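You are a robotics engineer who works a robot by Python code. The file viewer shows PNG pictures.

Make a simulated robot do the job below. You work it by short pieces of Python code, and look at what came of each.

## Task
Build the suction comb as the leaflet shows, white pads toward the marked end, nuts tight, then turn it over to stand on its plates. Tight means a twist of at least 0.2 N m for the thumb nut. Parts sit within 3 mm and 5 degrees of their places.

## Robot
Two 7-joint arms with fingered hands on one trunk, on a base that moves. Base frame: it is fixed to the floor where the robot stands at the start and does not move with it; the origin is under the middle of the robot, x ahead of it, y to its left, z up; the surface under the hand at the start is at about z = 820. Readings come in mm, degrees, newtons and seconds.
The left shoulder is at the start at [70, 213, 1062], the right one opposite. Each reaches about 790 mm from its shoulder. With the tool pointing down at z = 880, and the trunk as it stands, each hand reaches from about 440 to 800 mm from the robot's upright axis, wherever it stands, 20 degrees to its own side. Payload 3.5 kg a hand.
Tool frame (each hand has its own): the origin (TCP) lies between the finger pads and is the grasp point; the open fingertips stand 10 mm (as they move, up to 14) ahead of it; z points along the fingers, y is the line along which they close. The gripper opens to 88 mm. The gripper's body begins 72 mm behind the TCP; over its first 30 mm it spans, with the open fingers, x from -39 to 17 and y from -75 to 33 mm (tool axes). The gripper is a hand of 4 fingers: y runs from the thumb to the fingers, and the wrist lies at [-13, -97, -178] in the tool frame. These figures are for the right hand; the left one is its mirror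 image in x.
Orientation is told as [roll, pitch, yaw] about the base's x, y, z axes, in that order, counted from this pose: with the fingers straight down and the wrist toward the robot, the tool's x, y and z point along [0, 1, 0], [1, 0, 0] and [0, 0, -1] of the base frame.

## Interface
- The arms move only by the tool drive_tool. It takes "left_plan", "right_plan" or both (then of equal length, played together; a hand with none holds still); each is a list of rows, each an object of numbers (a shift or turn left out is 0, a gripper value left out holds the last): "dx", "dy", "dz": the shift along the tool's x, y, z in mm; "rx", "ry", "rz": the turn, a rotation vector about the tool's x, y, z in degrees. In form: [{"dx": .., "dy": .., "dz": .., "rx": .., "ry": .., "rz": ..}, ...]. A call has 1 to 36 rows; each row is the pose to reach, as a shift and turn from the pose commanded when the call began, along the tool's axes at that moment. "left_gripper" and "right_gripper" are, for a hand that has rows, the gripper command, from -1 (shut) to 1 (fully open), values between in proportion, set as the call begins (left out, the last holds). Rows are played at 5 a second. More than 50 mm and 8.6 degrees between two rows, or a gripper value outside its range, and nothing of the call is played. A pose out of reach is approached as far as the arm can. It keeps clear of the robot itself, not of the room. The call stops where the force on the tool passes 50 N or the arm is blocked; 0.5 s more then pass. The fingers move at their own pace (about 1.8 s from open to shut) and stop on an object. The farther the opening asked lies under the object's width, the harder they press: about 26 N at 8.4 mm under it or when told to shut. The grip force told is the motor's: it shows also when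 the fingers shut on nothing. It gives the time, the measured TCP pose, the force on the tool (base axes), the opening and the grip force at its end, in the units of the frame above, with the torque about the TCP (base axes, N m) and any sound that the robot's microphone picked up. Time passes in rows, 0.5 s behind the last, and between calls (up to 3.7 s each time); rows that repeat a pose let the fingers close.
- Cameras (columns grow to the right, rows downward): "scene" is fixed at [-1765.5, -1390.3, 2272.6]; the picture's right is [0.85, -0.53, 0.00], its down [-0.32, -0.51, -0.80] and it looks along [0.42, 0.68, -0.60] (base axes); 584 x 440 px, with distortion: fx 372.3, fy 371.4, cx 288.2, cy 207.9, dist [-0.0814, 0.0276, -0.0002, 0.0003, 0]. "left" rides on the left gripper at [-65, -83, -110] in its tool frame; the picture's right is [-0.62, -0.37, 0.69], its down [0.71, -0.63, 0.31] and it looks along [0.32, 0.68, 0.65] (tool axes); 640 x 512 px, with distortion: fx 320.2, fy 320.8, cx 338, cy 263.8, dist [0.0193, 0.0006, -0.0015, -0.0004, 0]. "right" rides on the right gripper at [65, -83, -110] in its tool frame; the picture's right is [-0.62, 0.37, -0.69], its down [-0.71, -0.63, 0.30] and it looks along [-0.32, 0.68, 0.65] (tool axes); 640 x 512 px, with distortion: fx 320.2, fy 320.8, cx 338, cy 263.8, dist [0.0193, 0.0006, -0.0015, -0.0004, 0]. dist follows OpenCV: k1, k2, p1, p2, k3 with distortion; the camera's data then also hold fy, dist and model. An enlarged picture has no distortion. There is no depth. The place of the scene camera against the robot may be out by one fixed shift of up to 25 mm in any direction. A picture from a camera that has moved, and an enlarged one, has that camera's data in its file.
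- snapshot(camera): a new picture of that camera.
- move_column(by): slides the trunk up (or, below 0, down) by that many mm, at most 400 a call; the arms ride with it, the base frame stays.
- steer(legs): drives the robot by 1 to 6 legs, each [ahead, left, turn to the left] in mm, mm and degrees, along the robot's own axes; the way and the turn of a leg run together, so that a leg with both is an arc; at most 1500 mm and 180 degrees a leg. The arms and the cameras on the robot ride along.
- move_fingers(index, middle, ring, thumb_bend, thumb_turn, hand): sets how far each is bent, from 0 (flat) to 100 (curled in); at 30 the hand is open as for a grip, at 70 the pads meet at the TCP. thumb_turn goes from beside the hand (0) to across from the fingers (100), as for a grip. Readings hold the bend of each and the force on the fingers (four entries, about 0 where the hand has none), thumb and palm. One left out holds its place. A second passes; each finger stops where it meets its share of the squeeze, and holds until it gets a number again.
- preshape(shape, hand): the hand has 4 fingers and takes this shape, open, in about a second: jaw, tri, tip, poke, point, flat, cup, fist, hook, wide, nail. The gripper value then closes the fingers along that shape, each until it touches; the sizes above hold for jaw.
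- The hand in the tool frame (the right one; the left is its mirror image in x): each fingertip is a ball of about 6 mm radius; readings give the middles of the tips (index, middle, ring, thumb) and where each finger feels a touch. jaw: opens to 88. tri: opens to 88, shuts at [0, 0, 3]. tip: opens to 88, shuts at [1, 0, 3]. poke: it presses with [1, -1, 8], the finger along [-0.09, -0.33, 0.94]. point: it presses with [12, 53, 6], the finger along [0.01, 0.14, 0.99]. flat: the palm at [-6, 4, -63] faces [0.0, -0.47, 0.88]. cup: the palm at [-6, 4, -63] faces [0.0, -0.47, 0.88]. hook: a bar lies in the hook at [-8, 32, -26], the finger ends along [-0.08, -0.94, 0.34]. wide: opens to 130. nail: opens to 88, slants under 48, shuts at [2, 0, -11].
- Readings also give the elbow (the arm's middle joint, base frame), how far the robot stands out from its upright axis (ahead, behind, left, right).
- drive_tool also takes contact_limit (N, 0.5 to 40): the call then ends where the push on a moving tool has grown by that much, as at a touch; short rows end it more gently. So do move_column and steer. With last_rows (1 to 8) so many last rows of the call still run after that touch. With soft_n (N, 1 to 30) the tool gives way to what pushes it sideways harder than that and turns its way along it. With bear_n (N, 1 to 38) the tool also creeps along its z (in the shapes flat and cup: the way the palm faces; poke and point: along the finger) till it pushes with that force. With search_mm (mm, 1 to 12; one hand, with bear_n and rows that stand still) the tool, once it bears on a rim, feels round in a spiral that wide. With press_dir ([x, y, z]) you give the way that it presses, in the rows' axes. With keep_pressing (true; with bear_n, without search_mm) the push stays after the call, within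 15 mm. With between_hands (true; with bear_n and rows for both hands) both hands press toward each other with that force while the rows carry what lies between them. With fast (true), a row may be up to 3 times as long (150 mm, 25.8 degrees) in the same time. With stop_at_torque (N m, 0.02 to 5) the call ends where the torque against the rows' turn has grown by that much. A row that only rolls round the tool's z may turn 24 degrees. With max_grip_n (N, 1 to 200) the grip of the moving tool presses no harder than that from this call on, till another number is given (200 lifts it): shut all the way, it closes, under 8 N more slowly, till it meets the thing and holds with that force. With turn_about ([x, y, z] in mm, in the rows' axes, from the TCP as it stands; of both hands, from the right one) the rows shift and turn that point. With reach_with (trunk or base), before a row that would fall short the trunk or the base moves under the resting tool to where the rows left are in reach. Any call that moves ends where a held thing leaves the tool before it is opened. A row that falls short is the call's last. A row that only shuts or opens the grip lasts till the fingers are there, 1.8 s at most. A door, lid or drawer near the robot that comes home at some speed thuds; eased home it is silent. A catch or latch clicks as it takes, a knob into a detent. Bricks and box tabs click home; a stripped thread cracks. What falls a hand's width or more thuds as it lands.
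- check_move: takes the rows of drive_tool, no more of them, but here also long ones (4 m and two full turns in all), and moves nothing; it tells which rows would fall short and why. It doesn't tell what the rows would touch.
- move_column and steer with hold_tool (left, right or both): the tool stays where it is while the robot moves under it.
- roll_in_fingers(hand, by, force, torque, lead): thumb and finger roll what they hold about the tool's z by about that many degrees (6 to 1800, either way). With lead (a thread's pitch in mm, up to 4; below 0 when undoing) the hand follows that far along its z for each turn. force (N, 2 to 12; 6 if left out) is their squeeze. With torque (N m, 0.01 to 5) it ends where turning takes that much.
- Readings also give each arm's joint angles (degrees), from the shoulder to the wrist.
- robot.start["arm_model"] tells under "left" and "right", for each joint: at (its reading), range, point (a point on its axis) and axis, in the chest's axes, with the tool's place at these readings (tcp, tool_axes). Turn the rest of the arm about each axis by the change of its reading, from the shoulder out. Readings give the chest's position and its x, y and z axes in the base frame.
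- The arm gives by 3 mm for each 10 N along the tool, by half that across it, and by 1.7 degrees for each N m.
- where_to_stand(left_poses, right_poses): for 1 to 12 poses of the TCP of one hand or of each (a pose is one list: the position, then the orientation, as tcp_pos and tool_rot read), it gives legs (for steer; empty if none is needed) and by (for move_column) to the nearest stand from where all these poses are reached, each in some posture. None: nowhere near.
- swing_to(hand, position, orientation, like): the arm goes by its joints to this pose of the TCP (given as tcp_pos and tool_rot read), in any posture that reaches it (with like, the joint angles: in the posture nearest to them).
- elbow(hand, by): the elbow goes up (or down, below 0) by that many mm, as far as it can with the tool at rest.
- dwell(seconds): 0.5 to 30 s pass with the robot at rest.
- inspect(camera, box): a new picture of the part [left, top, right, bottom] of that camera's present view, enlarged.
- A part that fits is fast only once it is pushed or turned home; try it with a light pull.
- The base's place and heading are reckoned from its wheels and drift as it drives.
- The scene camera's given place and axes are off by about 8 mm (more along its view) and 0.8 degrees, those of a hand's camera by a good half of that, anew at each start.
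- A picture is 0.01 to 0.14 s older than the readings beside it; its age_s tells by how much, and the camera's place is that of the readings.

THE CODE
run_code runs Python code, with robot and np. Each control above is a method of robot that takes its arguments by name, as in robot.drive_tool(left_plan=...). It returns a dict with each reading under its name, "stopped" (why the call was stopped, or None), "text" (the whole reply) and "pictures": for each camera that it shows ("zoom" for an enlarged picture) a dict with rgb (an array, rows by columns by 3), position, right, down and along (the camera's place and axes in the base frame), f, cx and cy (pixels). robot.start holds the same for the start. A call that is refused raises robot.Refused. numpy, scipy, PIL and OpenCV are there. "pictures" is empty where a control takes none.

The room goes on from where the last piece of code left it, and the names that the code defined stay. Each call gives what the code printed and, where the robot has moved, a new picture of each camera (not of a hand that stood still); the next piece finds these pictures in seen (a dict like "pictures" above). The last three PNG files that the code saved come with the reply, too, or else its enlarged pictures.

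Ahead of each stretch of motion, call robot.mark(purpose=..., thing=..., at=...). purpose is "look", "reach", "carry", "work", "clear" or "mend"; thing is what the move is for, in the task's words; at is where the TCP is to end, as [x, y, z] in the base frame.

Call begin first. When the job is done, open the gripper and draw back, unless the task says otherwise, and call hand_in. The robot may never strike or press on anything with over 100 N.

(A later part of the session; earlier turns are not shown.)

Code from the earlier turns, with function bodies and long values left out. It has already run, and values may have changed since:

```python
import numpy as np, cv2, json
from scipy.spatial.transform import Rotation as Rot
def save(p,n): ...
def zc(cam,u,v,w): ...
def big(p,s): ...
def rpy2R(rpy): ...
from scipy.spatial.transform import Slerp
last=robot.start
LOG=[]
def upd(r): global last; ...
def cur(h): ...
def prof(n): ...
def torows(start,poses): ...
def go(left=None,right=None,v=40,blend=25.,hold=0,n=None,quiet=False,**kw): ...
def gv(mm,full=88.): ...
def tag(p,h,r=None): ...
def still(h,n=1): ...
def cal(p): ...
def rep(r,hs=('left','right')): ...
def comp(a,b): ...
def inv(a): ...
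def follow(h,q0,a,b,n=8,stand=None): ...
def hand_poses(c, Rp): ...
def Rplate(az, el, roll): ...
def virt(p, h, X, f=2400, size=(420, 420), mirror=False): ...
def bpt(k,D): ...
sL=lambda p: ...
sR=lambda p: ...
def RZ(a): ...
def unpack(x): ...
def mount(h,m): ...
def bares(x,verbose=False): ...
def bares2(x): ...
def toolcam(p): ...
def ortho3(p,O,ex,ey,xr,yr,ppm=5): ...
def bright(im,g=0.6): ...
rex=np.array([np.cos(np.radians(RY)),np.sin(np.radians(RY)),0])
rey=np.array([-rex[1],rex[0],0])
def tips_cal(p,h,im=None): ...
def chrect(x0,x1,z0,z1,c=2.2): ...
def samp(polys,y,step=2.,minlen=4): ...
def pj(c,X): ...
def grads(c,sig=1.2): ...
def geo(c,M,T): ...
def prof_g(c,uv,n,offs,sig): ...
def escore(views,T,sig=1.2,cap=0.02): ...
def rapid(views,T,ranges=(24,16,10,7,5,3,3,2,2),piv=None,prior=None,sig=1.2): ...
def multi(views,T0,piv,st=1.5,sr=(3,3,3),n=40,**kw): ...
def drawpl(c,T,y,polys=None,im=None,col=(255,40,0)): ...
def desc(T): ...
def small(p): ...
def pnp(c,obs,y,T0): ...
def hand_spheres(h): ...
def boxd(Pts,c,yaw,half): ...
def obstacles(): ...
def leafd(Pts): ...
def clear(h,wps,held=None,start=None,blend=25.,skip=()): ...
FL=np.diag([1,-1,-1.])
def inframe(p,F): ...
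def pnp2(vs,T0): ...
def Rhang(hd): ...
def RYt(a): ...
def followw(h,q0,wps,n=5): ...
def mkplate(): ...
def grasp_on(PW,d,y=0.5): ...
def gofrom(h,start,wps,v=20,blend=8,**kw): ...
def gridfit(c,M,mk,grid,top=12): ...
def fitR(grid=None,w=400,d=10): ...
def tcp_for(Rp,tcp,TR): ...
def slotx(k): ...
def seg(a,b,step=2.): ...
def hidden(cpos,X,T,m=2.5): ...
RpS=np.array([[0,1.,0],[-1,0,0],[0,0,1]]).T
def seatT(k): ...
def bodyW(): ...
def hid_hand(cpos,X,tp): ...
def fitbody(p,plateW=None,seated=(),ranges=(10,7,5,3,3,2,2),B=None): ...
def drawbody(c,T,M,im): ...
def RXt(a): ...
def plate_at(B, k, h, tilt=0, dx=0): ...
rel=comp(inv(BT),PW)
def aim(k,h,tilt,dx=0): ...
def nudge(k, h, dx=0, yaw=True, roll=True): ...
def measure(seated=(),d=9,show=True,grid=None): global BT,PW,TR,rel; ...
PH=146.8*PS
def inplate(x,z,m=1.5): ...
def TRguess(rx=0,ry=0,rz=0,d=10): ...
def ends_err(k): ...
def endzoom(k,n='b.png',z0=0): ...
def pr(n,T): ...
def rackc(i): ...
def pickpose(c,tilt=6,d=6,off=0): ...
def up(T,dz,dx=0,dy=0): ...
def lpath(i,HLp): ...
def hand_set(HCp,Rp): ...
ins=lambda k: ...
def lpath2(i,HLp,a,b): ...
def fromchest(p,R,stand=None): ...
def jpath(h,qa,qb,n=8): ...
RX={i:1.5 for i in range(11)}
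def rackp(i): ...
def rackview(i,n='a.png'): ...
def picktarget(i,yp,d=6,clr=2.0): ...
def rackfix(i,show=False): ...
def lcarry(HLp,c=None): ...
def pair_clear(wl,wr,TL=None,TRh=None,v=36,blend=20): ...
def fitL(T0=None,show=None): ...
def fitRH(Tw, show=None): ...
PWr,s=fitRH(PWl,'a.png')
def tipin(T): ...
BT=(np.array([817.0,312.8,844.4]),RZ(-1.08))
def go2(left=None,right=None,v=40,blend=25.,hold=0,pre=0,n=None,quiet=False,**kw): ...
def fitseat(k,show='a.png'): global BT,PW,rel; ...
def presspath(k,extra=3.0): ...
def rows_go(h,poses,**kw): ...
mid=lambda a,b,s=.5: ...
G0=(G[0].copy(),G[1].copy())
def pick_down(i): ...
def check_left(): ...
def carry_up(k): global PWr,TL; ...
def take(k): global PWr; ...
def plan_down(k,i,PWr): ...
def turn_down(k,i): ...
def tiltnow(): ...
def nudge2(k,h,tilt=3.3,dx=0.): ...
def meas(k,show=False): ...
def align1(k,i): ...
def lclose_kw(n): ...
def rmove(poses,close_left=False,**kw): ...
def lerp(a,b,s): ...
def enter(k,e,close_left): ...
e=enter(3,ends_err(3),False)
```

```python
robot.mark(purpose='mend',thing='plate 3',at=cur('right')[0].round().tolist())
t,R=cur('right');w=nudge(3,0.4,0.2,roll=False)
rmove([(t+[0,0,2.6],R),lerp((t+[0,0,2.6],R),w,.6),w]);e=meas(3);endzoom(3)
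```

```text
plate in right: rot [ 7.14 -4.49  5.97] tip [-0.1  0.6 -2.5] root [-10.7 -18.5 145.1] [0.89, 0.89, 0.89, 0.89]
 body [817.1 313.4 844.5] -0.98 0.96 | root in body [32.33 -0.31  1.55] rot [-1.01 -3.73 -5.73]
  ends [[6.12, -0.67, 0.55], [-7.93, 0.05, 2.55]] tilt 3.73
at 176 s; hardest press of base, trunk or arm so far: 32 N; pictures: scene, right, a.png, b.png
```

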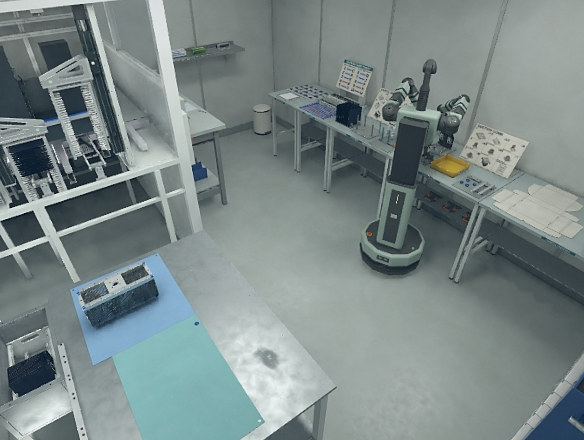

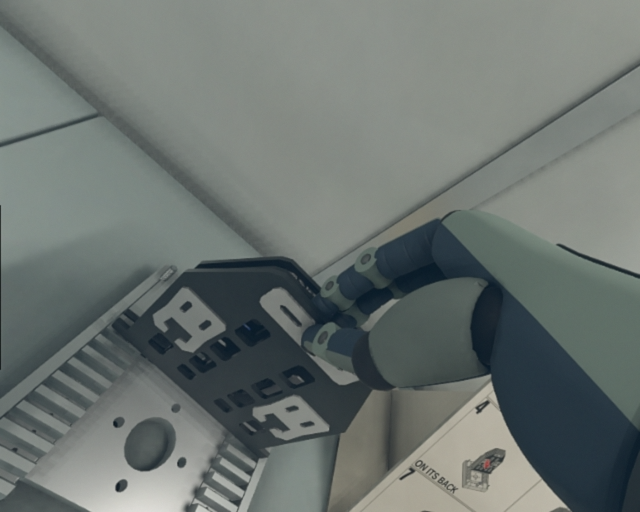

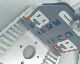

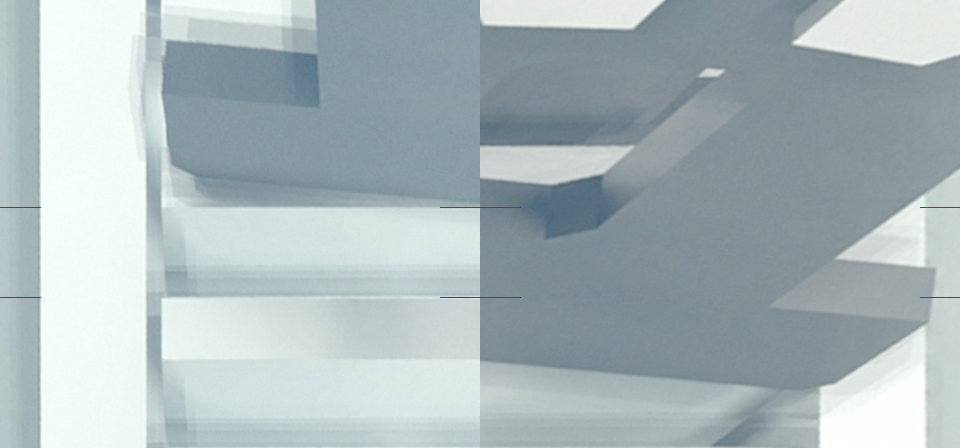

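```python
for r in LOG[-10:]:
    f=r['right_fingertips'];t=r.get('right_touch') or [None]*4
    print(r['time_s'],r['right_opening'],r['right_finger_force'],[r['right_finger forces'][j] for j in(0,1,4)],f[0],f[1],f[3],'|',t[0],t[1],t[3],r['right_bend'])
print(last['text'][-900:])
z=tag(big(zc('right',335,320,110),1.5),'right');save(bright(z['rgb']),'a.png')
```

```text
159.8 20.4 0.0 [0.1, 0.0, 0.0] [6.4, 15.6, 2.6] [-7.4, 14.5, 4.0] [-0.3, -15.5, 2.2] | None None None [61.0, 62.0, 95.0, 61.0, 100.0]
161.3 20.4 0.1 [0.0, 0.0, 0.1] [6.4, 15.6, 2.6] [-7.4, 14.5, 4.0] [-0.3, -15.5, 2.2] | None None None [61.0, 62.0, 95.0, 61.0, 100.0]
163.0 0.7 12.3 [5.1, 5.6, 10.6] [6.7, 4.5, 3.4] [-8.9, 4.3, 3.0] [0.1, -6.3, 2.0] | [6.7, 1.4, 2.9] [-9.4, 0.0, 3.2] [-0.4, -2.8, 2.1] [70.0, 71.0, 97.0, 69.0, 100.0]
169.6 0.1 12.2 [4.0, 5.2, 9.3] [6.9, 4.4, 3.0] [-6.8, 4.6, 4.0] [-2.5, -6.0, 2.0] | [5.9, -0.3, 2.3] [-8.5, 0.8, 3.0] [-0.9, -2.7, 2.5] [71.0, 70.0, 100.0, 69.0, 100.0]
170.8 0.5 12.0 [4.5, 5.5, 10.2] [6.9, 4.4, 3.0] [-8.3, 5.0, 4.0] [-1.7, -5.8, 2.2] | [6.7, 0.9, 2.4] [-8.5, 1.0, 2.5] [-0.6, -2.0, 1.3] [71.0, 70.0, 100.0, 69.0, 100.0]
171.9 0.5 11.8 [4.5, 5.6, 10.2] [6.9, 4.4, 3.0] [-8.3, 5.0, 4.0] [-1.7, -5.8, 2.2] | [7.5, 1.1, 2.9] [-9.1, 0.8, 2.6] [-1.5, -2.4, 2.4] [71.0, 70.0, 100.0, 69.0, 100.0]
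172.8 0.0 11.7 [4.1, 6.5, 10.6] [6.9, 4.4, 3.0] [-5.7, 3.6, 2.9] [0.4, -6.6, 2.1] | [6.5, 0.7, 2.6] [-5.6, 0.9, 2.8] [-0.4, -3.3, 3.1] [71.0, 70.0, 100.0, 69.0, 100.0]
173.6 0.0 12.2 [3.8, 6.5, 10.4] [6.9, 4.4, 3.0] [-5.7, 3.6, 2.9] [0.2, -5.7, 2.1] | [7.3, 0.7, 2.2] [-5.5, 1.3, 3.6] [-0.3, -3.3, 3.3] [71.0, 70.0, 100.0, 69.0, 100.0]
174.8 0.0 11.8 [3.7, 6.7, 10.5] [7.1, 5.3, 2.9] [-6.4, 4.0, 2.8] [0.2, -5.7, 2.1] | [7.5, 0.9, 3.2] [-6.0, 1.2, 3.2] [0.2, -1.9, 3.1] [70.0, 70.0, 100.0, 69.0, 100.0]
175.8 0.0 12.2 [4.9, 6.0, 10.9] [7.1, 5.3, 2.9] [-6.7, 3.6, 2.2] [1.4, -6.2, 2.1] | [8.1, 0.3, 3.3] [-6.4, 0.2, 2.6] [0.2, -3.1, 2.0] [70.0, 71.0, 100.0, 70.0, 100.0]
992.3]
right_tool_rot: [2.9, -11.0, -0.8]
right_wrist_force: [-0.4, 0.7, 0.6]
right_torque: [0.02, -0.01, 0.0]
right_opening: 0.0
right_finger_force: 12.2
right_shape: tri
right_bend: [70.0, 71.0, 100.0, 70.0, 100.0]
right_finger forces: [4.9, 6.0, 0.0, 0.1, 10.9, 0.1]
right_fingertips: [[7.1, 5.3, 2.9], [-6.7, 3.6, 2.2], [-20.7, -4.1, -55.3], [1.4, -6.2, 2.1]]
right_touch: [[8.1, 0.3, 3.3], [-6.4, 0.2, 2.6], -, [0.2, -3.1, 2.0]]
right_joint angles: [110.0, 7.6, 44.1, 86.3, 59.9, 24.6, 18.6]
right_elbow: [645.8, 122.1, 1344.0]
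right joints allow a turn about the tool's z of: [50.0, -160.0]
trunk travel left (down, up): [-823.0, 17.0]
robot x, y, heading: [225.7, 160.9, 27.9]
stands out: [647.0, 265.0, 272.0, 303.0]
chest position: [227.1, 162.8, 1259.2]
chest axes: [[0.885, 0.4656, -0.0037], [-0.4656, 0.885, 0.0005], [0.0035, 0.0013, 1.0]]
hardest press of base, trunk or arm so far: 32 N
at 176 s; hardest press of base, trunk or arm so far: 32 N; pictures: a.png
```

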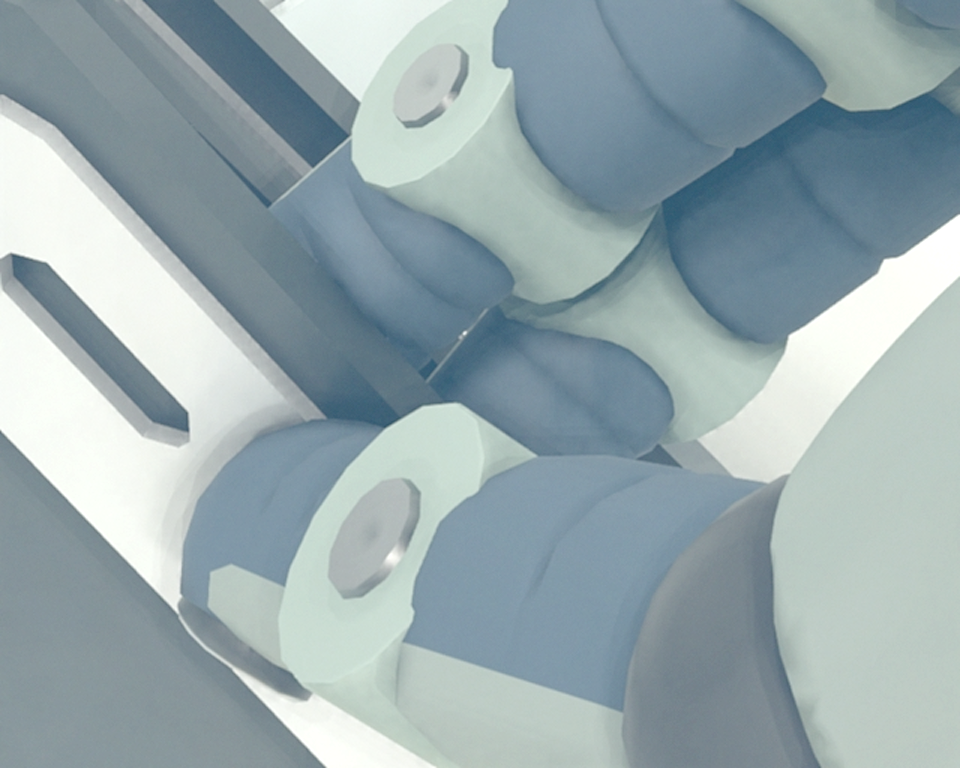

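```python
w=nudge(3,2.8,0.0);c0=cur('right')
rmove([lerp(up(c0,1),w,.3),lerp(c0,w,.75),w,w]);e=meas(3)
```

```text
plate in right: rot [ 7.47 -6.53  5.2 ] tip [-0.6  0.9 -2.9] root [-16.6 -19.1 144. ] [0.88, 0.88, 0.88, 0.88]
 body [816.9 313.9 845.6] -1.1 0.96 | root in body [31.95 -5.6   3.38] rot [-2.57 -3.33  0.44]
  ends [[-1.72, -5.67, 0.22], [-0.83, -5.53, 6.53]] tilt 3.33
at 177 s; hardest press of base, trunk or arm so far: 32 N; pictures: scene, right, a.png
```

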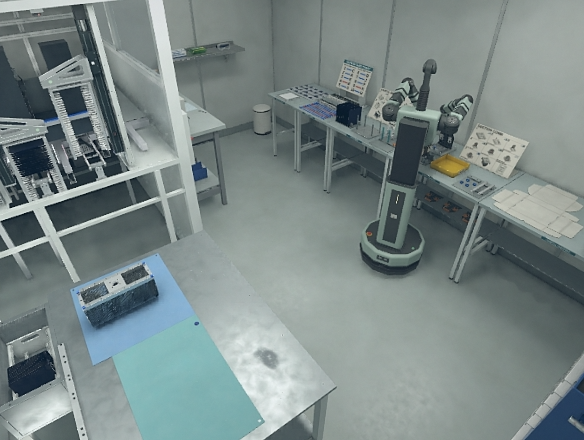

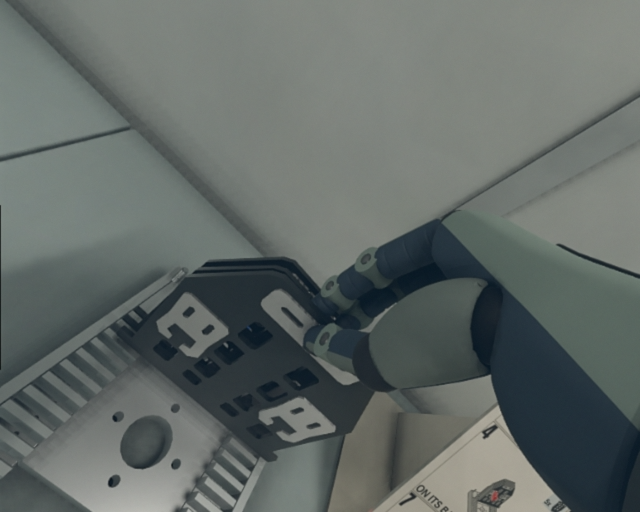

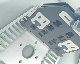

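```python
r=last;print(r['right_finger forces'],r['right_fingertips'],r.get('right_touch'))
w=nudge(3,2.6,0.0);c0=cur('right')
rmove([lerp(up(c0,1.5),w,.3),lerp(up(c0,1),w,.75),w,w]);e=meas(3)
r=last;print(r['right_finger forces'],r['right_fingertips'],r.get('right_touch'))
```

```text
[5.4, 5.5, 0.1, 0.0, 11.0, 0.0] [[7.1, 5.3, 2.9], [-7.8, 3.8, 3.1], [-20.7, -4.1, -55.3], [0.1, -5.7, 2.1]] [[6.9, 2.5, 2.5], [-8.0, -0.4, 2.1], None, [1.2, -2.2, 2.2]]
plate in right: rot [ 7.7  -5.65  3.9 ] tip [-0.2  1.  -2.7] root [-14.1 -19.4 144.4] [0.87, 0.87, 0.87, 0.87]
 body [818.1 312.6 845.2] -1.07 0.91 | root in body [34.21  1.76  1.67] rot [ 0.95 -3.35  1.65]
  ends [[-1.08, 1.72, 2.77], [3.03, 1.8, 0.57]] tilt 3.35
[4.7, 5.9, 0.0, 0.0, 10.8, 0.1] [[7.1, 5.3, 2.9], [-5.7, 3.5, 3.5], [-20.7, -4.1, -55.3], [0.1, -5.7, 2.1]] [[7.3, 1.2, 2.7], [-6.7, 0.1, 2.4], None, [-0.2, -1.6, 1.8]]
at 178 s; hardest press of base, trunk or arm so far: 32 N; pictures: scene, a.png
```

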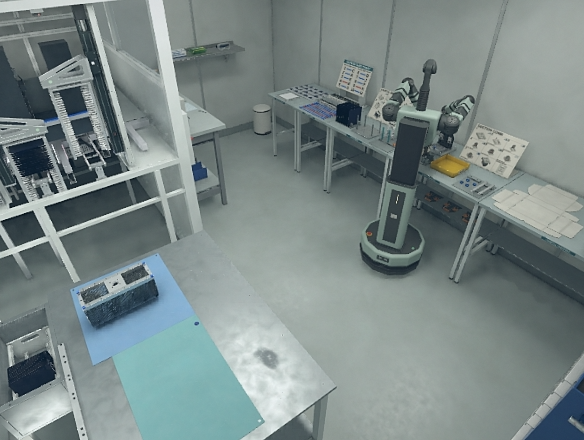

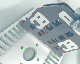

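```python
e=meas(3)
r=upd(robot.dwell(seconds=0.5));print(r['time_s'],r['right_finger forces'],r['right_fingertips'])
e=meas(3)
```

```text
plate in right: rot [ 7.7  -5.65  3.9 ] tip [-0.2  1.  -2.7] root [-14.1 -19.4 144.4] [0.87, 0.87, 0.87, 0.87]
 body [818.2 312.6 845.1] -1.07 0.91 | root in body [34.18  1.77  1.74] rot [ 0.94 -3.35  1.64]
  ends [[-1.08, 1.73, 2.83], [2.99, 1.8, 0.65]] tilt 3.35
178.4 [4.7, 5.9, 0.0, 0.0, 10.7, 0.1] [[7.1, 5.3, 2.9], [-5.7, 3.5, 3.5], [-20.7, -4.1, -55.3], [0.1, -5.7, 2.1]]
plate in right: rot [ 7.69 -5.58  3.9 ] tip [-0.2  1.  -2.7] root [-13.9 -19.4 144.4] [0.87, 0.87, 0.87, 0.87]
 body [817.7 312.6 845.2] -1.11 0.91 | root in body [33.9   2.47  1.46] rot [ 1.01 -3.19  1.7 ]
  ends [[-1.43, 2.43, 2.63], [2.78, 2.51, 0.29]] tilt 3.19
at 178 s; hardest press of base, trunk or arm so far: 32 N; pictures: scene, a.png
```

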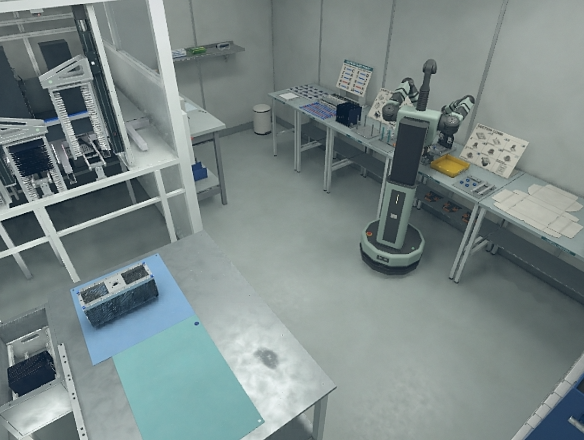

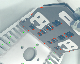

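```python
w=nudge(3,2.4,0.0);c0=cur('right')
rmove([lerp(up(c0,.7),w,.15),lerp(up(c0,.7),w,.5),lerp(up(c0,.7),w,.85),w]);e=meas(3)
r=last;print(r['right_finger forces'],r['right_fingertips'],r.get('right_touch'))
```

```text
plate in right: rot [ 7.85 -5.35  3.89] tip [-0.2  1.  -2.7] root [-13.4 -19.8 144.4] [0.88, 0.88, 0.88, 0.88]
 body [817.4 312.3 844.4] -1.15 0.95 | root in body [31.84  0.03  1.87] rot [ 0.18 -2.72 -0.19]
  ends [[-1.16, 0.03, 2.09], [-1.63, 0.03, 1.65]] tilt 2.72
[4.7, 6.0, 0.0, 0.0, 10.8, 0.0] [[7.1, 5.3, 2.9], [-5.7, 3.5, 3.5], [-20.7, -4.1, -55.3], [0.1, -5.7, 2.1]] [[7.0, 0.9, 3.3], [-6.0, 0.4, 3.4], None, [0.7, -2.1, 1.6]]
at 179 s; hardest press of base, trunk or arm so far: 32 N; pictures: scene, a.png
```

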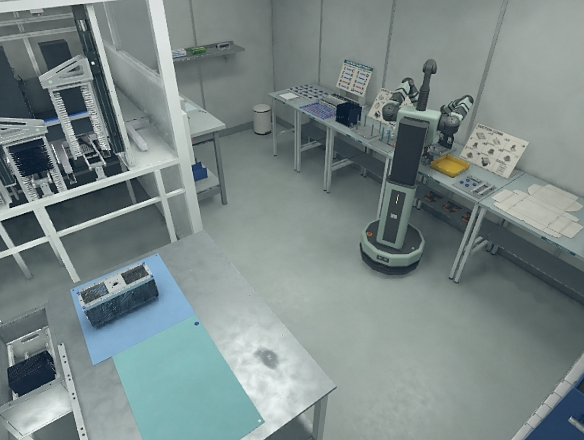

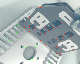

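```python
def shift(dx=0,dy=0,dz=0,n=1):
    t,R=cur('right');d=BT[1]@np.array([dx,dy,dz],float);return rmove([(t+d*(j+1)/n,R) for j in range(n)])
shift(1.5,0,-0.5);e=meas(3)
if np.abs(e[:,0]).max()<0.85:
    shift(-e[:,0].mean(),0,-rel[0][2]-2.0,3);e=meas(3)
endzoom(3)
```

```text
plate in right: rot [ 7.91 -5.41  3.9 ] tip [-0.2  1.1 -2.7] root [-13.5 -19.9 144.4] [0.88, 0.88, 0.88, 0.88]
 body [817.9 313.1 844.7] -1.21 0.92 | root in body [32.32 -0.33  1.33] rot [ 0.01 -2.64 -0.26]
  ends [[-0.6, -0.33, 1.35], [-1.23, -0.33, 1.3]] tilt 2.64
at 180 s; hardest press of base, trunk or arm so far: 32 N; pictures: scene, a.png, b.png
```

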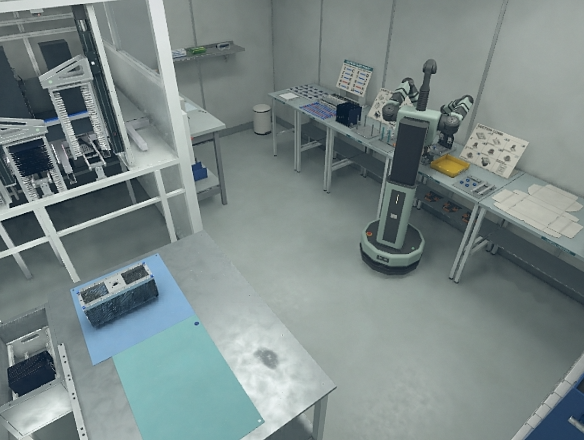

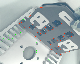

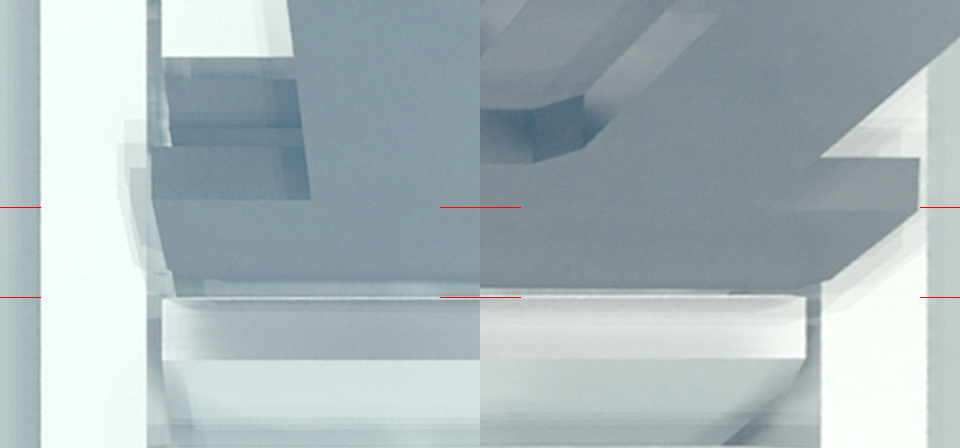

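```python
XB=0.3
def shifts(ds):
    t,R=cur('right');return rmove([(t+BT[1]@np.array(d,float),R) for d in ds])
shifts([(1.25,0,-.1),(1.25,0,-.8),(1.25,0,-2),(1.25,0,-3.3)]);e=meas(3);endzoom(3)
```

```text
plate in right: rot [ 7.88 -5.28  3.9 ] tip [-0.2  1.1 -2.7] root [-13.2 -19.8 144.5] [0.89, 0.89, 0.89, 0.89]
 body [815.8 312.6 845. ] -1.01 0.92 | root in body [33.96 -0.72 -2.27] rot [ 0.14 -2.77 -0.25]
  ends [[1.03, -0.72, -2.09], [0.43, -0.72, -2.45]] tilt 2.77
at 181 s; hardest press of base, trunk or arm so far: 32 N; pictures: scene, right, a.png, b.png
```

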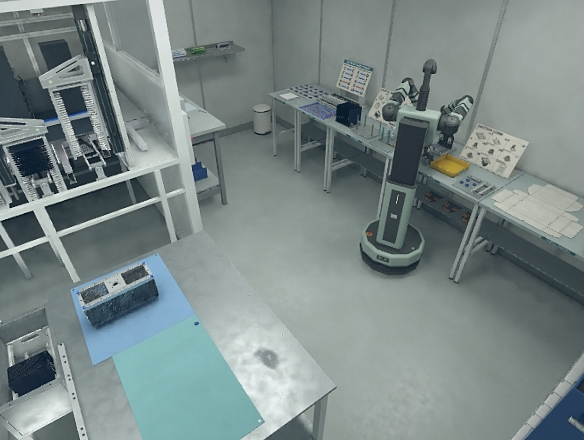

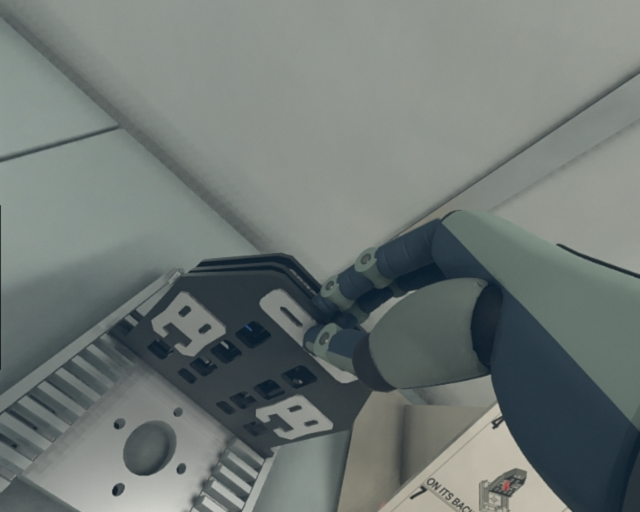

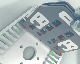

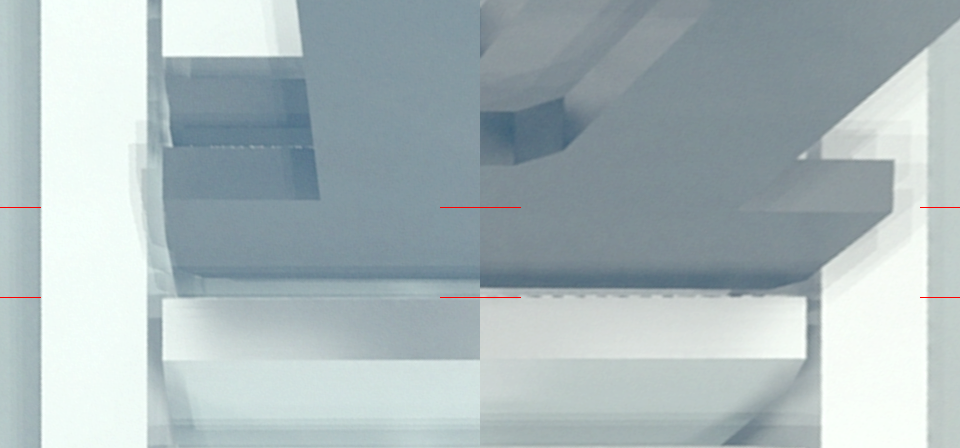

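```python
SD=12.45
def drop_press(k):
    assert ends_err(k)[:,2].max()<-1.2
    robot.mark(purpose='work',thing='plate %d'%k,at=(cur('right')[0]+[-2,0,0]).round().tolist())
    r=upd(robot.drive_tool(**still('right',1),right_gripper=gv(8)));print('release',r.get('heard'),r.get('right_touch'),r['right_opening'])
    h,tl=fitseat(k,None);assert h<-7 and abs(rel[0][0]-slotx(k))<1.5
    if 'heard' not in r:
        w=presspath(k)
        rows_go('right',[w[0],w[1],w[2],mid(w[2],w[3],.35),mid(w[2],w[3],.7),w[3]],contact_limit=6)
    h,tl=fitseat(k);return h
drop_press(3);print(last.get('right_touch'),last['right_finger forces'])
```

```text
release None None 7.6
seat 3 dx 0.30 y 0.02 h -10.38 rot [ 0.23 -1.14  0.1 ] 0.85 0.98 body [815.7 312.9 845.1] -1.0
t 184.1 stopped: None HEARD snap
  right [840.0, 313.9, 988.8] [5.1, -10.9, 2.3] F [-1.7, 0.9, 4.6] T [-0.05, -0.04, -0.05] op 8.6 gf 0.0 q [110, 12, 44, 90, 54, 28, 15]
  >> ['hardest press of base, trunk or arm so far: 32 N']
seat 3 dx 0.52 y -0.25 h -12.69 rot [0.16 0.12 0.14] 0.85 0.98 body [817.3 313.9 844. ] -0.97
[[5.3, 11.5, 9.7], [-11.1, 7.6, 7.3], None, None] [0.4, 4.3, 0.0, 0.1, 0.1, 0.0]
at 184 s; hardest press of base, trunk or arm so far: 32 N; pictures: scene, right, a.png
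```

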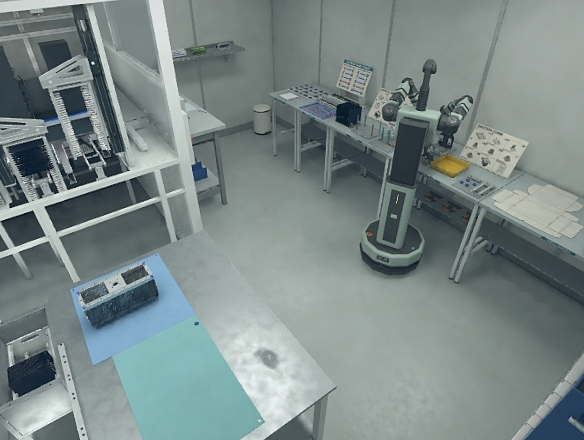

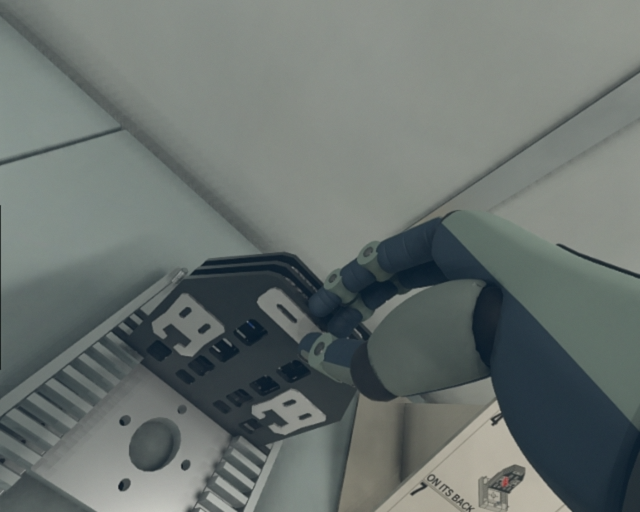

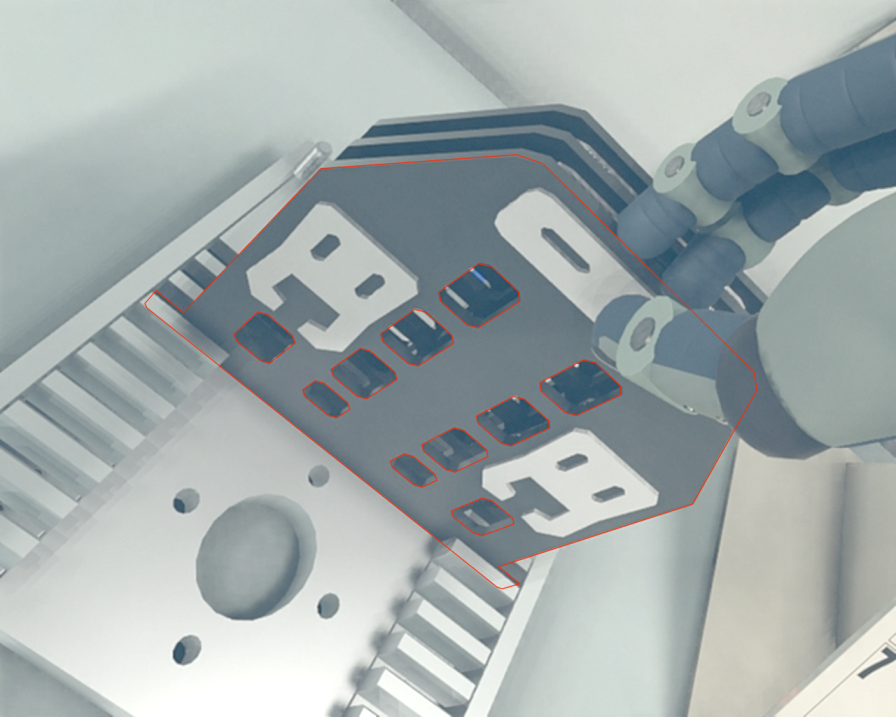

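```python
def take(k,op=0.4):
    global PWr
    Gk=grasp_on(PWr,8.8,-1.0);Gk=(Gk[0],Gk[1]@RXt(-4));assert np.linalg.norm(Gk[0]-G0[0])<30
    robot.mark(purpose='reach',thing='plate %d'%k,at=Gk[0].round().tolist())
    go(right=[(Gk[0]+PWr[1][:,2]*18,Gk[1]),Gk],v=16,blend=8,quiet=True)
    PWr,s=fitRH(PWr);assert s>.7;e=tipin(PWr)-[0,0.8,-5.2]
    if abs(e[2])>1.4 or abs(e[1])>4.5 or abs(e[0])>7:
        t,R=cur('right');go(right=[(t+R@e,R)],n=1,right_gripper=gv(14),quiet=True);PWr,s=fitRH(PWr);e=tipin(PWr)-[0,0.8,-5.2]
        assert abs(e[2])<1.8 and abs(e[1])<4.5
    r=upd(robot.drive_tool(**still('right',1),right_gripper=gv(op),max_grip_n=18));f=r['right_finger forces'];print('right forces',f,r.get('right_touch'),r['right_opening'],r['right_finger_force'])
    PWr,s=fitRH(PWr,'a.png');assert tipin(PWr)[2]<-2
    return f
def picktarget(i,yp,d=6.8,clr=2.0):
    t,R=cur('left');th=t+R@[0,-11.3,2.0]-rackc(i)
    return (t+rey*(yp+1.6+clr+6-th@rey)+rex*(RX[i]-th@rex)+[0,0,-d-th[2]+0.6],R)
G0=(G0[0]+np.array([-.55,-.83,0])*7,G0[1])
NB=3;NR=8;carry_up(4);take(4)
```

```text
pair 24
left forces [7.3, 5.5, 0.1, 0.1, 12.8, 0.0] op 0.0
plate in left: rot [ 10.5 -11.6  -1.3] root [ 1.3  1.4 -0.8] tip [-28.9 -25.2 142.9] [0.91, 0.91, 0.91, 0.91]
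tip in right tool [ 6.9 -1.8 39.9] vs left cam [ 7.6 -3.7 37.6] rot [ 2.8 -0.3 -4. ] [0.89, 0.89, 0.89, 0.89]
tip in right tool [ 1.5  2.  -3. ] vs left cam [ 0.3  0.8 -1.7] rot [ 4.2 -0.2 -2.7] [0.83, 0.83, 0.83, 0.83]
tip in right tool [-0.8  0.3 -4.7] vs left cam [ 1.6  0.6 -4.4] rot [ 4.4  0.3 -5.8] [0.83, 0.83, 0.83, 0.83]
right forces [5.9, 5.0, 0.1, 0.0, 10.9, 0.1] [[6.6, -0.1, 3.9], [-7.5, 1.2, 2.2], None, [-0.1, -3.0, 2.1]] 0.0 17.3
tip in right tool [-0.4 -0.2 -4.2] vs left cam [-0.8  0.6 -5. ] rot [ 4.1  0.3 -2.3] [0.86, 0.86, 0.86, 0.54]
at 194 s; hardest press of base, trunk or arm so far: 32 N; pictures: scene, right, left, a.png
```

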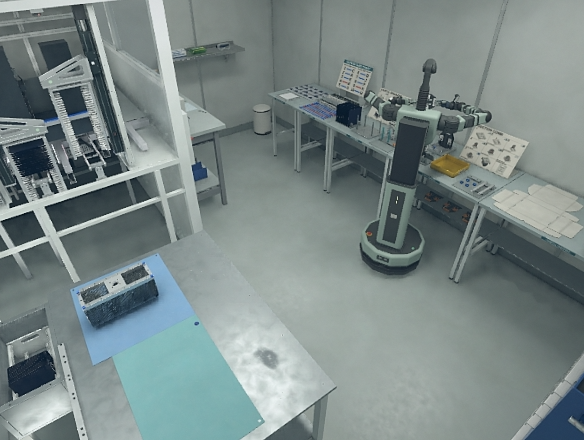

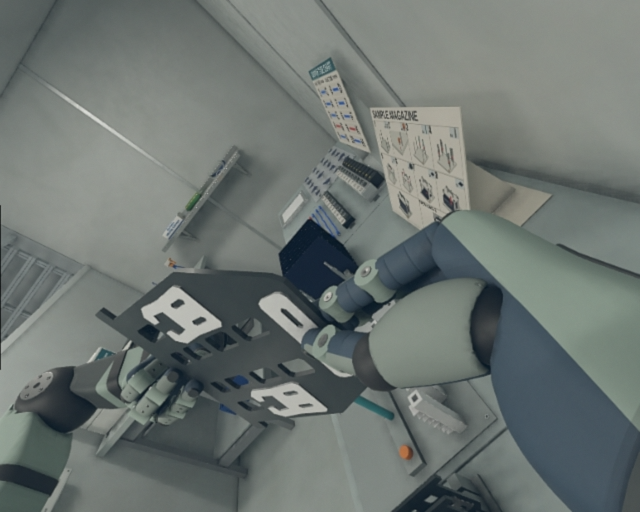

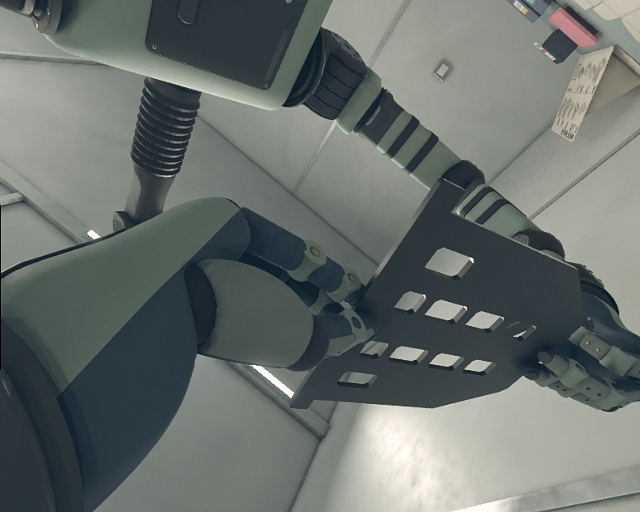

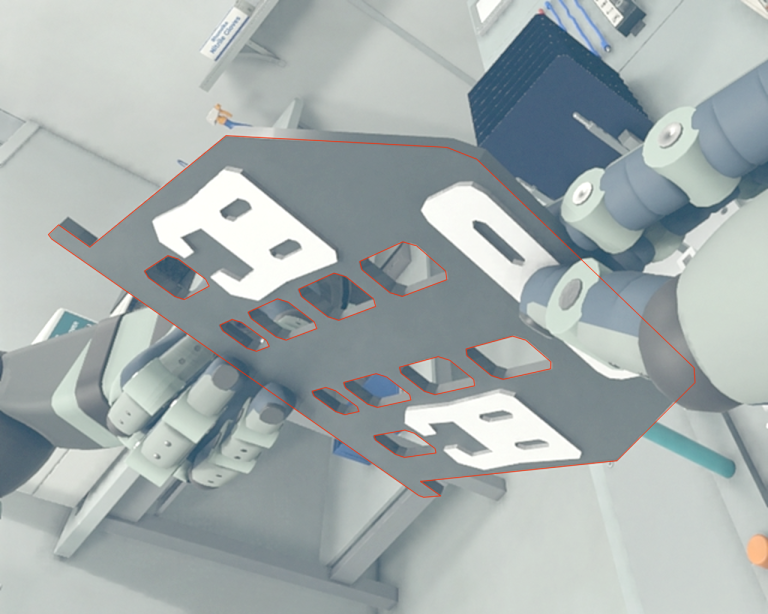

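```python
print([(r['time_s'],r['left_tcp_pos'][2]) for r in LOG if 169<r['time_s']<173])
def plan_down(k,i,PWr):
    tp=tipin(PWr);Tn=comp(inv(cur('right')),PWr);w0=Rot.from_matrix(Tn[1]@FL).as_rotvec(degrees=True)
    Rm=Rot.from_rotvec([6.0,w0[1]-4.2,0],degrees=True).as_matrix()@FL
    TRe=(np.array([tp[0]+.5,0.5,tp[2]+.8])-Rm@[0,0,PH],Rm);B=bodyW()
    fin=comp(plate_at(B,k,10,3.7,-4),inv(TRe));w1=comp(plate_at(B,k,55,3.7,-27),inv(TRe));t,R=cur('right')
    wr=[(t+PWr[1][:,2]*10,R),w1,fin]
    tl,Rl=cur('left');wl=[(tl-PWr[1][:,2]*28,Rl)]
    if i is not None:
        pk=pickpose(rackp(i)-rey*0.3,off=1.5);c=pk[0]
        wl+=[(np.array([c[0]+10,c[1]+.45*(466-c[1]),1150]),rpy2R([48,-8,-108])),up(pk,62,0,4),up(pk,22)]
    return wl,wr,TRe
turn_down(4,3);print(last['right_finger forces'],last['right_fingertips'])
```

```text
[(169.6, 997.5), (170.8, 975.5), (171.9, 975.7), (172.8, 975.7)]
{('held', 'body'): (-18, 1.0, 2), ('held', 'stack'): (10, 1.0, 2), ('held', 'table'): (32, 1.0, 0), ('hand', 'stack'): (19, 1.0, 0)} 41
t 200.5 stopped: None 
  left [539.2, 285.3, 996.9] [-0.2, 6.1, -86.8] F [-0.5, -0.1, -0.3] T [-0.01, -0.01, 0.01] op 12.8 gf 0.1 q [128, 0, 36, 115, -4, -19, -90]
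  right [826.1, 317.1, 1001.1] [4.3, -9.9, -1.2] F [0.1, -1.2, -0.2] T [0.0, -0.01, 0.0] op 0.0 gf 18.4 q [113, 7, 43, 91, 59, 23, 23]
  >> ['hardest press of base, trunk or arm so far: 32 N']
plate in right: rot [ 9.99 -3.16 -0.24] tip [ 0.9  2.1 -3.5] root [ -7.4 -23.8 143.2] [0.86, 0.86, 0.86, 0.86]
 body [816.5 314.1 844.2] -1.03 0.93 | root in body [10.79  6.55 11.54] rot [1.06 0.07 0.54]
[[-13.6, 6.53, 12.84], [-12.29, 6.56, 10.24]]
[9.4, 7.2, 0.0, 0.0, 16.8, 0.0] [[7.4, 6.3, 4.2], [-8.5, 4.8, 4.1], [-21.5, -2.9, -54.7], [0.7, -5.4, 1.8]]
at 200 s; hardest press of base, trunk or arm so far: 32 N; pictures: scene, right, left, a.png
```

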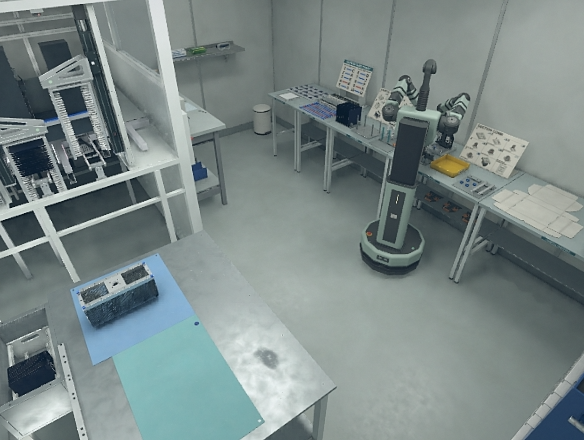

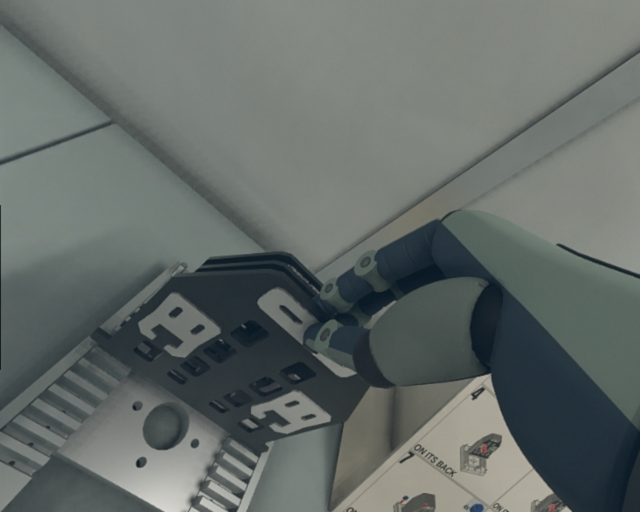

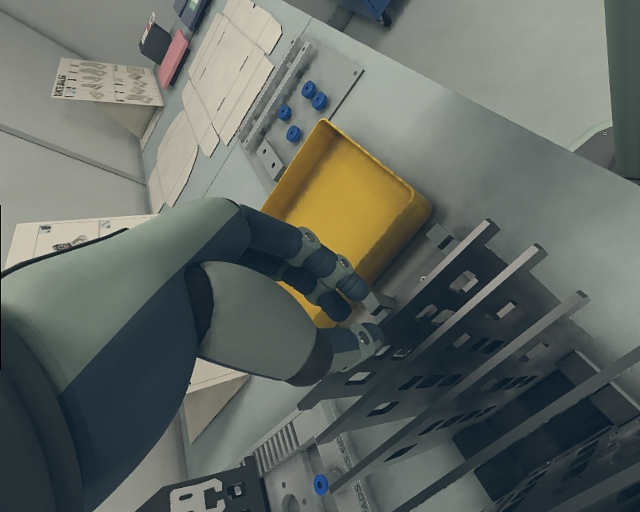

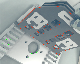

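```python
def picktarget(i,yp,d=8.0,clr=2.0):
    t,R=cur('left');th=t+R@[0,-11.5,2.0]-rackc(i)
    return (t+rey*(yp+1.6+clr+6-th@rey)+rex*(RX[i]-th@rex)+[0,0,-d-th[2]+0.6],R)
def nudge2(k,h,tilt=3.3,dx=0.):
    d=tilt-tiltnow();d=0 if abs(d)<0.7 else d
    T=nudge(k,h,dx+0.35*d);root=BT[0]+BT[1]@[slotx(k)+dx+0.35*d,0,h];dR=BT[1]@RYt(-d)@BT[1].T
    return (root+dR@(T[0]-root),dR@T[1])
def align1(k,i):
    wl=pick_down(i) if i is not None else None
    w=nudge2(k,4.0,3.4,-0.6)
    go(left=wl,right=[w],n=5,blend=0,hold=0,quiet=True);assert not last['stopped']
    if wl: print('left z',last['left_tcp_pos'][2],last['left_finger forces'],last.get('left_touch'))
    return meas(k)
e=align1(4,3)
```

```text
rack plate y -0.75 ratio 1.5
left z 971.9 [0.1, 0.0, 0.0, 0.0, 0.1, 0.0] None
plate in right: rot [ 9.83 -5.72  4.06] tip [-0.3  2.  -3.6] root [-14.2 -23.9 142.6] [0.9, 0.9, 0.9, 0.9]
 body [818.4 313.  845.2] -1.07 0.94 | root in body [24.21 -7.97  2.78] rot [-2.17 -3.38 -4.9 ]
  ends [[6.53, -8.27, 0.32], [-5.58, -7.66, 5.25]] tilt 3.38
at 202 s; hardest press of base, trunk or arm so far: 32 N; pictures: scene, right, left, a.png
```

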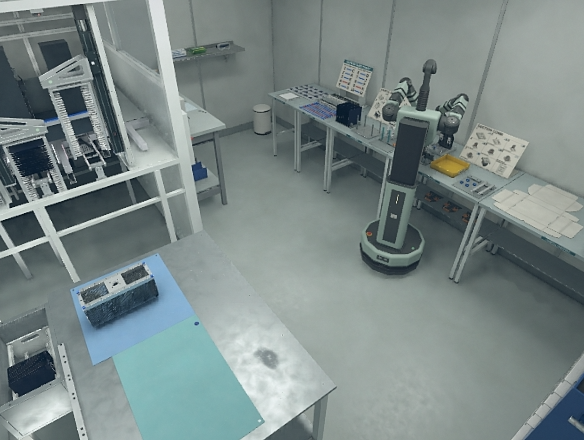

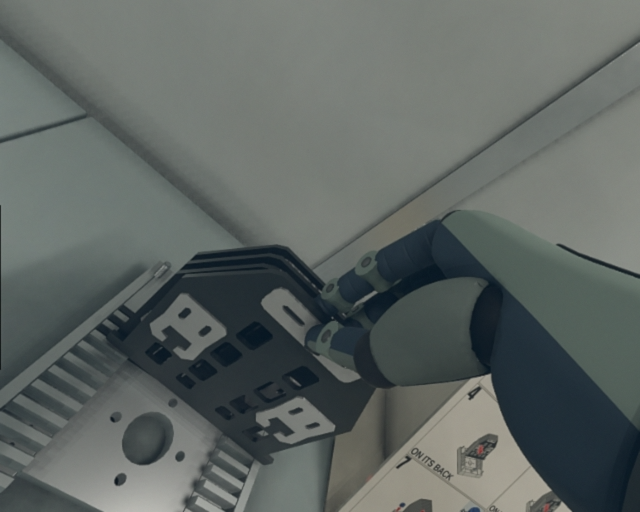

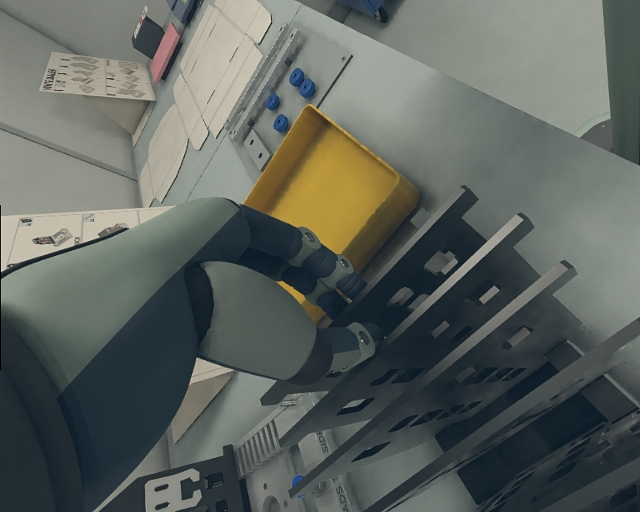

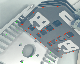

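```python
def corr(k,h,dx,close_left=False,n=4):
    w=nudge(k,h,dx);c0=cur('right');lo=ends_err(k)[:,2].min();l=max(0,1.5-lo)
    ps=[lerp(up(c0,l),w,s) for s in prof(n)];rmove(ps,close_left);return meas(k)
e=corr(4,3.5,-0.3,True);check_left();print(last['right_finger forces'],last['right_fingertips'])
```

```text
plate in right: rot [11.9  -3.89 -5.61] tip [ 0.5  1.9 -3.4] root [-11.  -28.3 142.3] [0.88, 0.88, 0.88, 0.88]
 body [816.8 312.7 844.6] -1.03 0.91 | root in body [19.4   3.01  3.81] rot [ 0.54 -1.69  9.95]
  ends [[-16.43, 1.96, 4.28], [7.77, 4.07, 3.33]] tilt 1.69
left forces [4.5, 5.5, 0.0, 0.1, 9.7, 0.0] op 1.8
[5.6, 6.5, 0.1, 0.0, 12.1, 0.0] [[7.1, 3.9, 3.6], [-7.6, 5.8, 3.6], [-21.5, -2.9, -54.7], [-1.0, -5.4, 1.6]]
at 203 s; hardest press of base, trunk or arm so far: 32 N; pictures: scene, right, left, a.png
```

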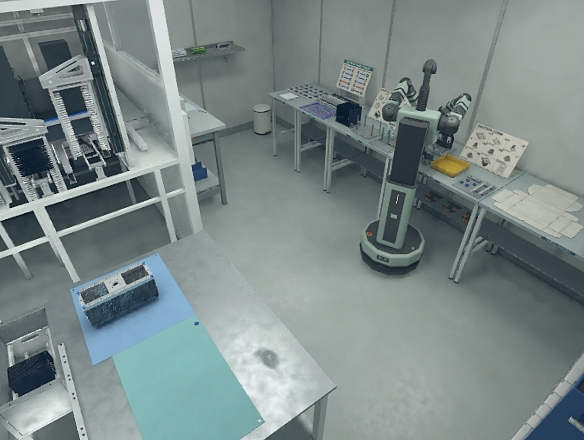

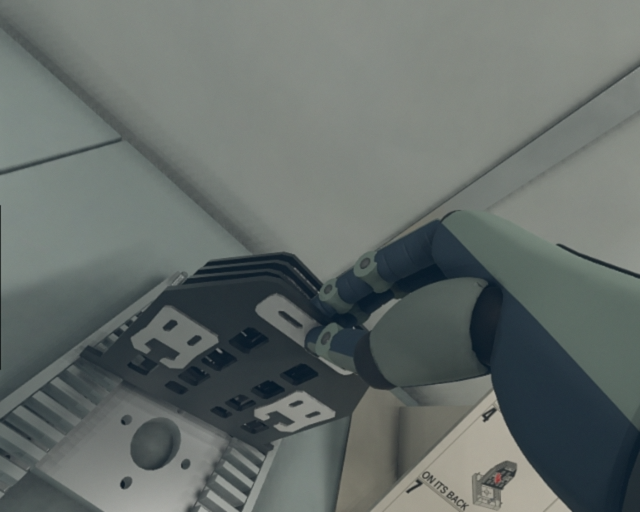

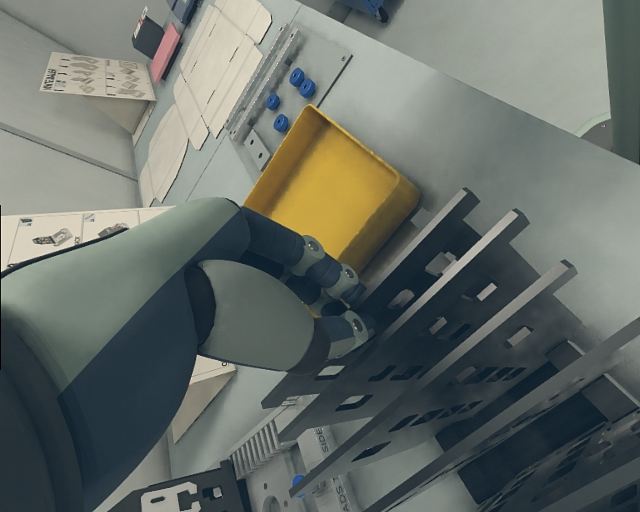

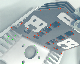

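```python
robot.mark(purpose='mend',thing='plate 4',at=cur('right')[0].round().tolist())
def fing(): print('   t',last['time_s'],last['right_opening'],last['right_finger_force'],[last['right_finger forces'][j] for j in(0,1,4)],[last['right_fingertips'][j] for j in(0,1,3)])
w=nudge2(4,5,3.2,-2.5);c0=cur('right');rmove([lerp(c0,w,s) for s in prof(5)]);e=meas(4);fing()
for j in range(2):
    upd(robot.dwell(seconds=1.0));e=meas(4);fing()
```

```text
plate in right: rot [10.99 -2.93 -5.47] tip [ 0.6  1.6 -3.3] root [ -8.4 -26.4 142.9] [0.86, 0.86, 0.86, 0.86]
 body [816.5 311.7 844.2] -0.98 0.91 | root in body [21.93  2.91  5.55] rot [ 0.9  -3.92 -0.02]
  ends [[-1.82, 2.9, 6.65], [-1.79, 2.92, 4.44]] tilt 3.92
   t 204.6 0.0 11.9 [5.3, 6.2, 11.7] [[7.1, 3.9, 3.6], [-7.6, 5.8, 3.6], [0.1, -6.6, 2.2]]
plate in right: rot [ 9.66 -4.17 -2.84] tip [ 1.6  1.2 -3.4] root [ -9.8 -23.5 143.2] [0.87, 0.87, 0.87, 0.87]
 body [816.3 312.1 844.2] -1.05 0.92 | root in body [24.69  0.75  5.77] rot [ 0.05 -5.01 -2.74]
  ends [[4.29, 0.67, 5.98], [-2.39, 0.83, 5.55]] tilt 5.01
   t 205.6 0.0 11.8 [4.8, 7.9, 12.6] [[7.1, 3.9, 3.6], [-4.9, 3.9, 3.9], [1.3, -6.1, 1.6]]
plate in right: rot [10.43 -4.13  1.82] tip [ 1.1  1.6 -3.5] root [ -9.1 -25.5 142.8] [0.89, 0.89, 0.89, 0.89]
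 body [816.3 312.2 844.2] -1.05 0.92 | root in body [22.68  1.59  5.7 ] rot [ 0.75 -4.09 -7.31]
  ends [[7.82, 1.02, 6.93], [-9.92, 2.17, 4.47]] tilt 4.09
   t 206.6 0.0 12.0 [6.1, 6.0, 12.4] [[7.2, 4.6, 4.0], [-7.4, 3.8, 2.7], [1.3, -6.1, 1.6]]
at 207 s; hardest press of base, trunk or arm so far: 32 N; pictures: scene, right, a.png
```

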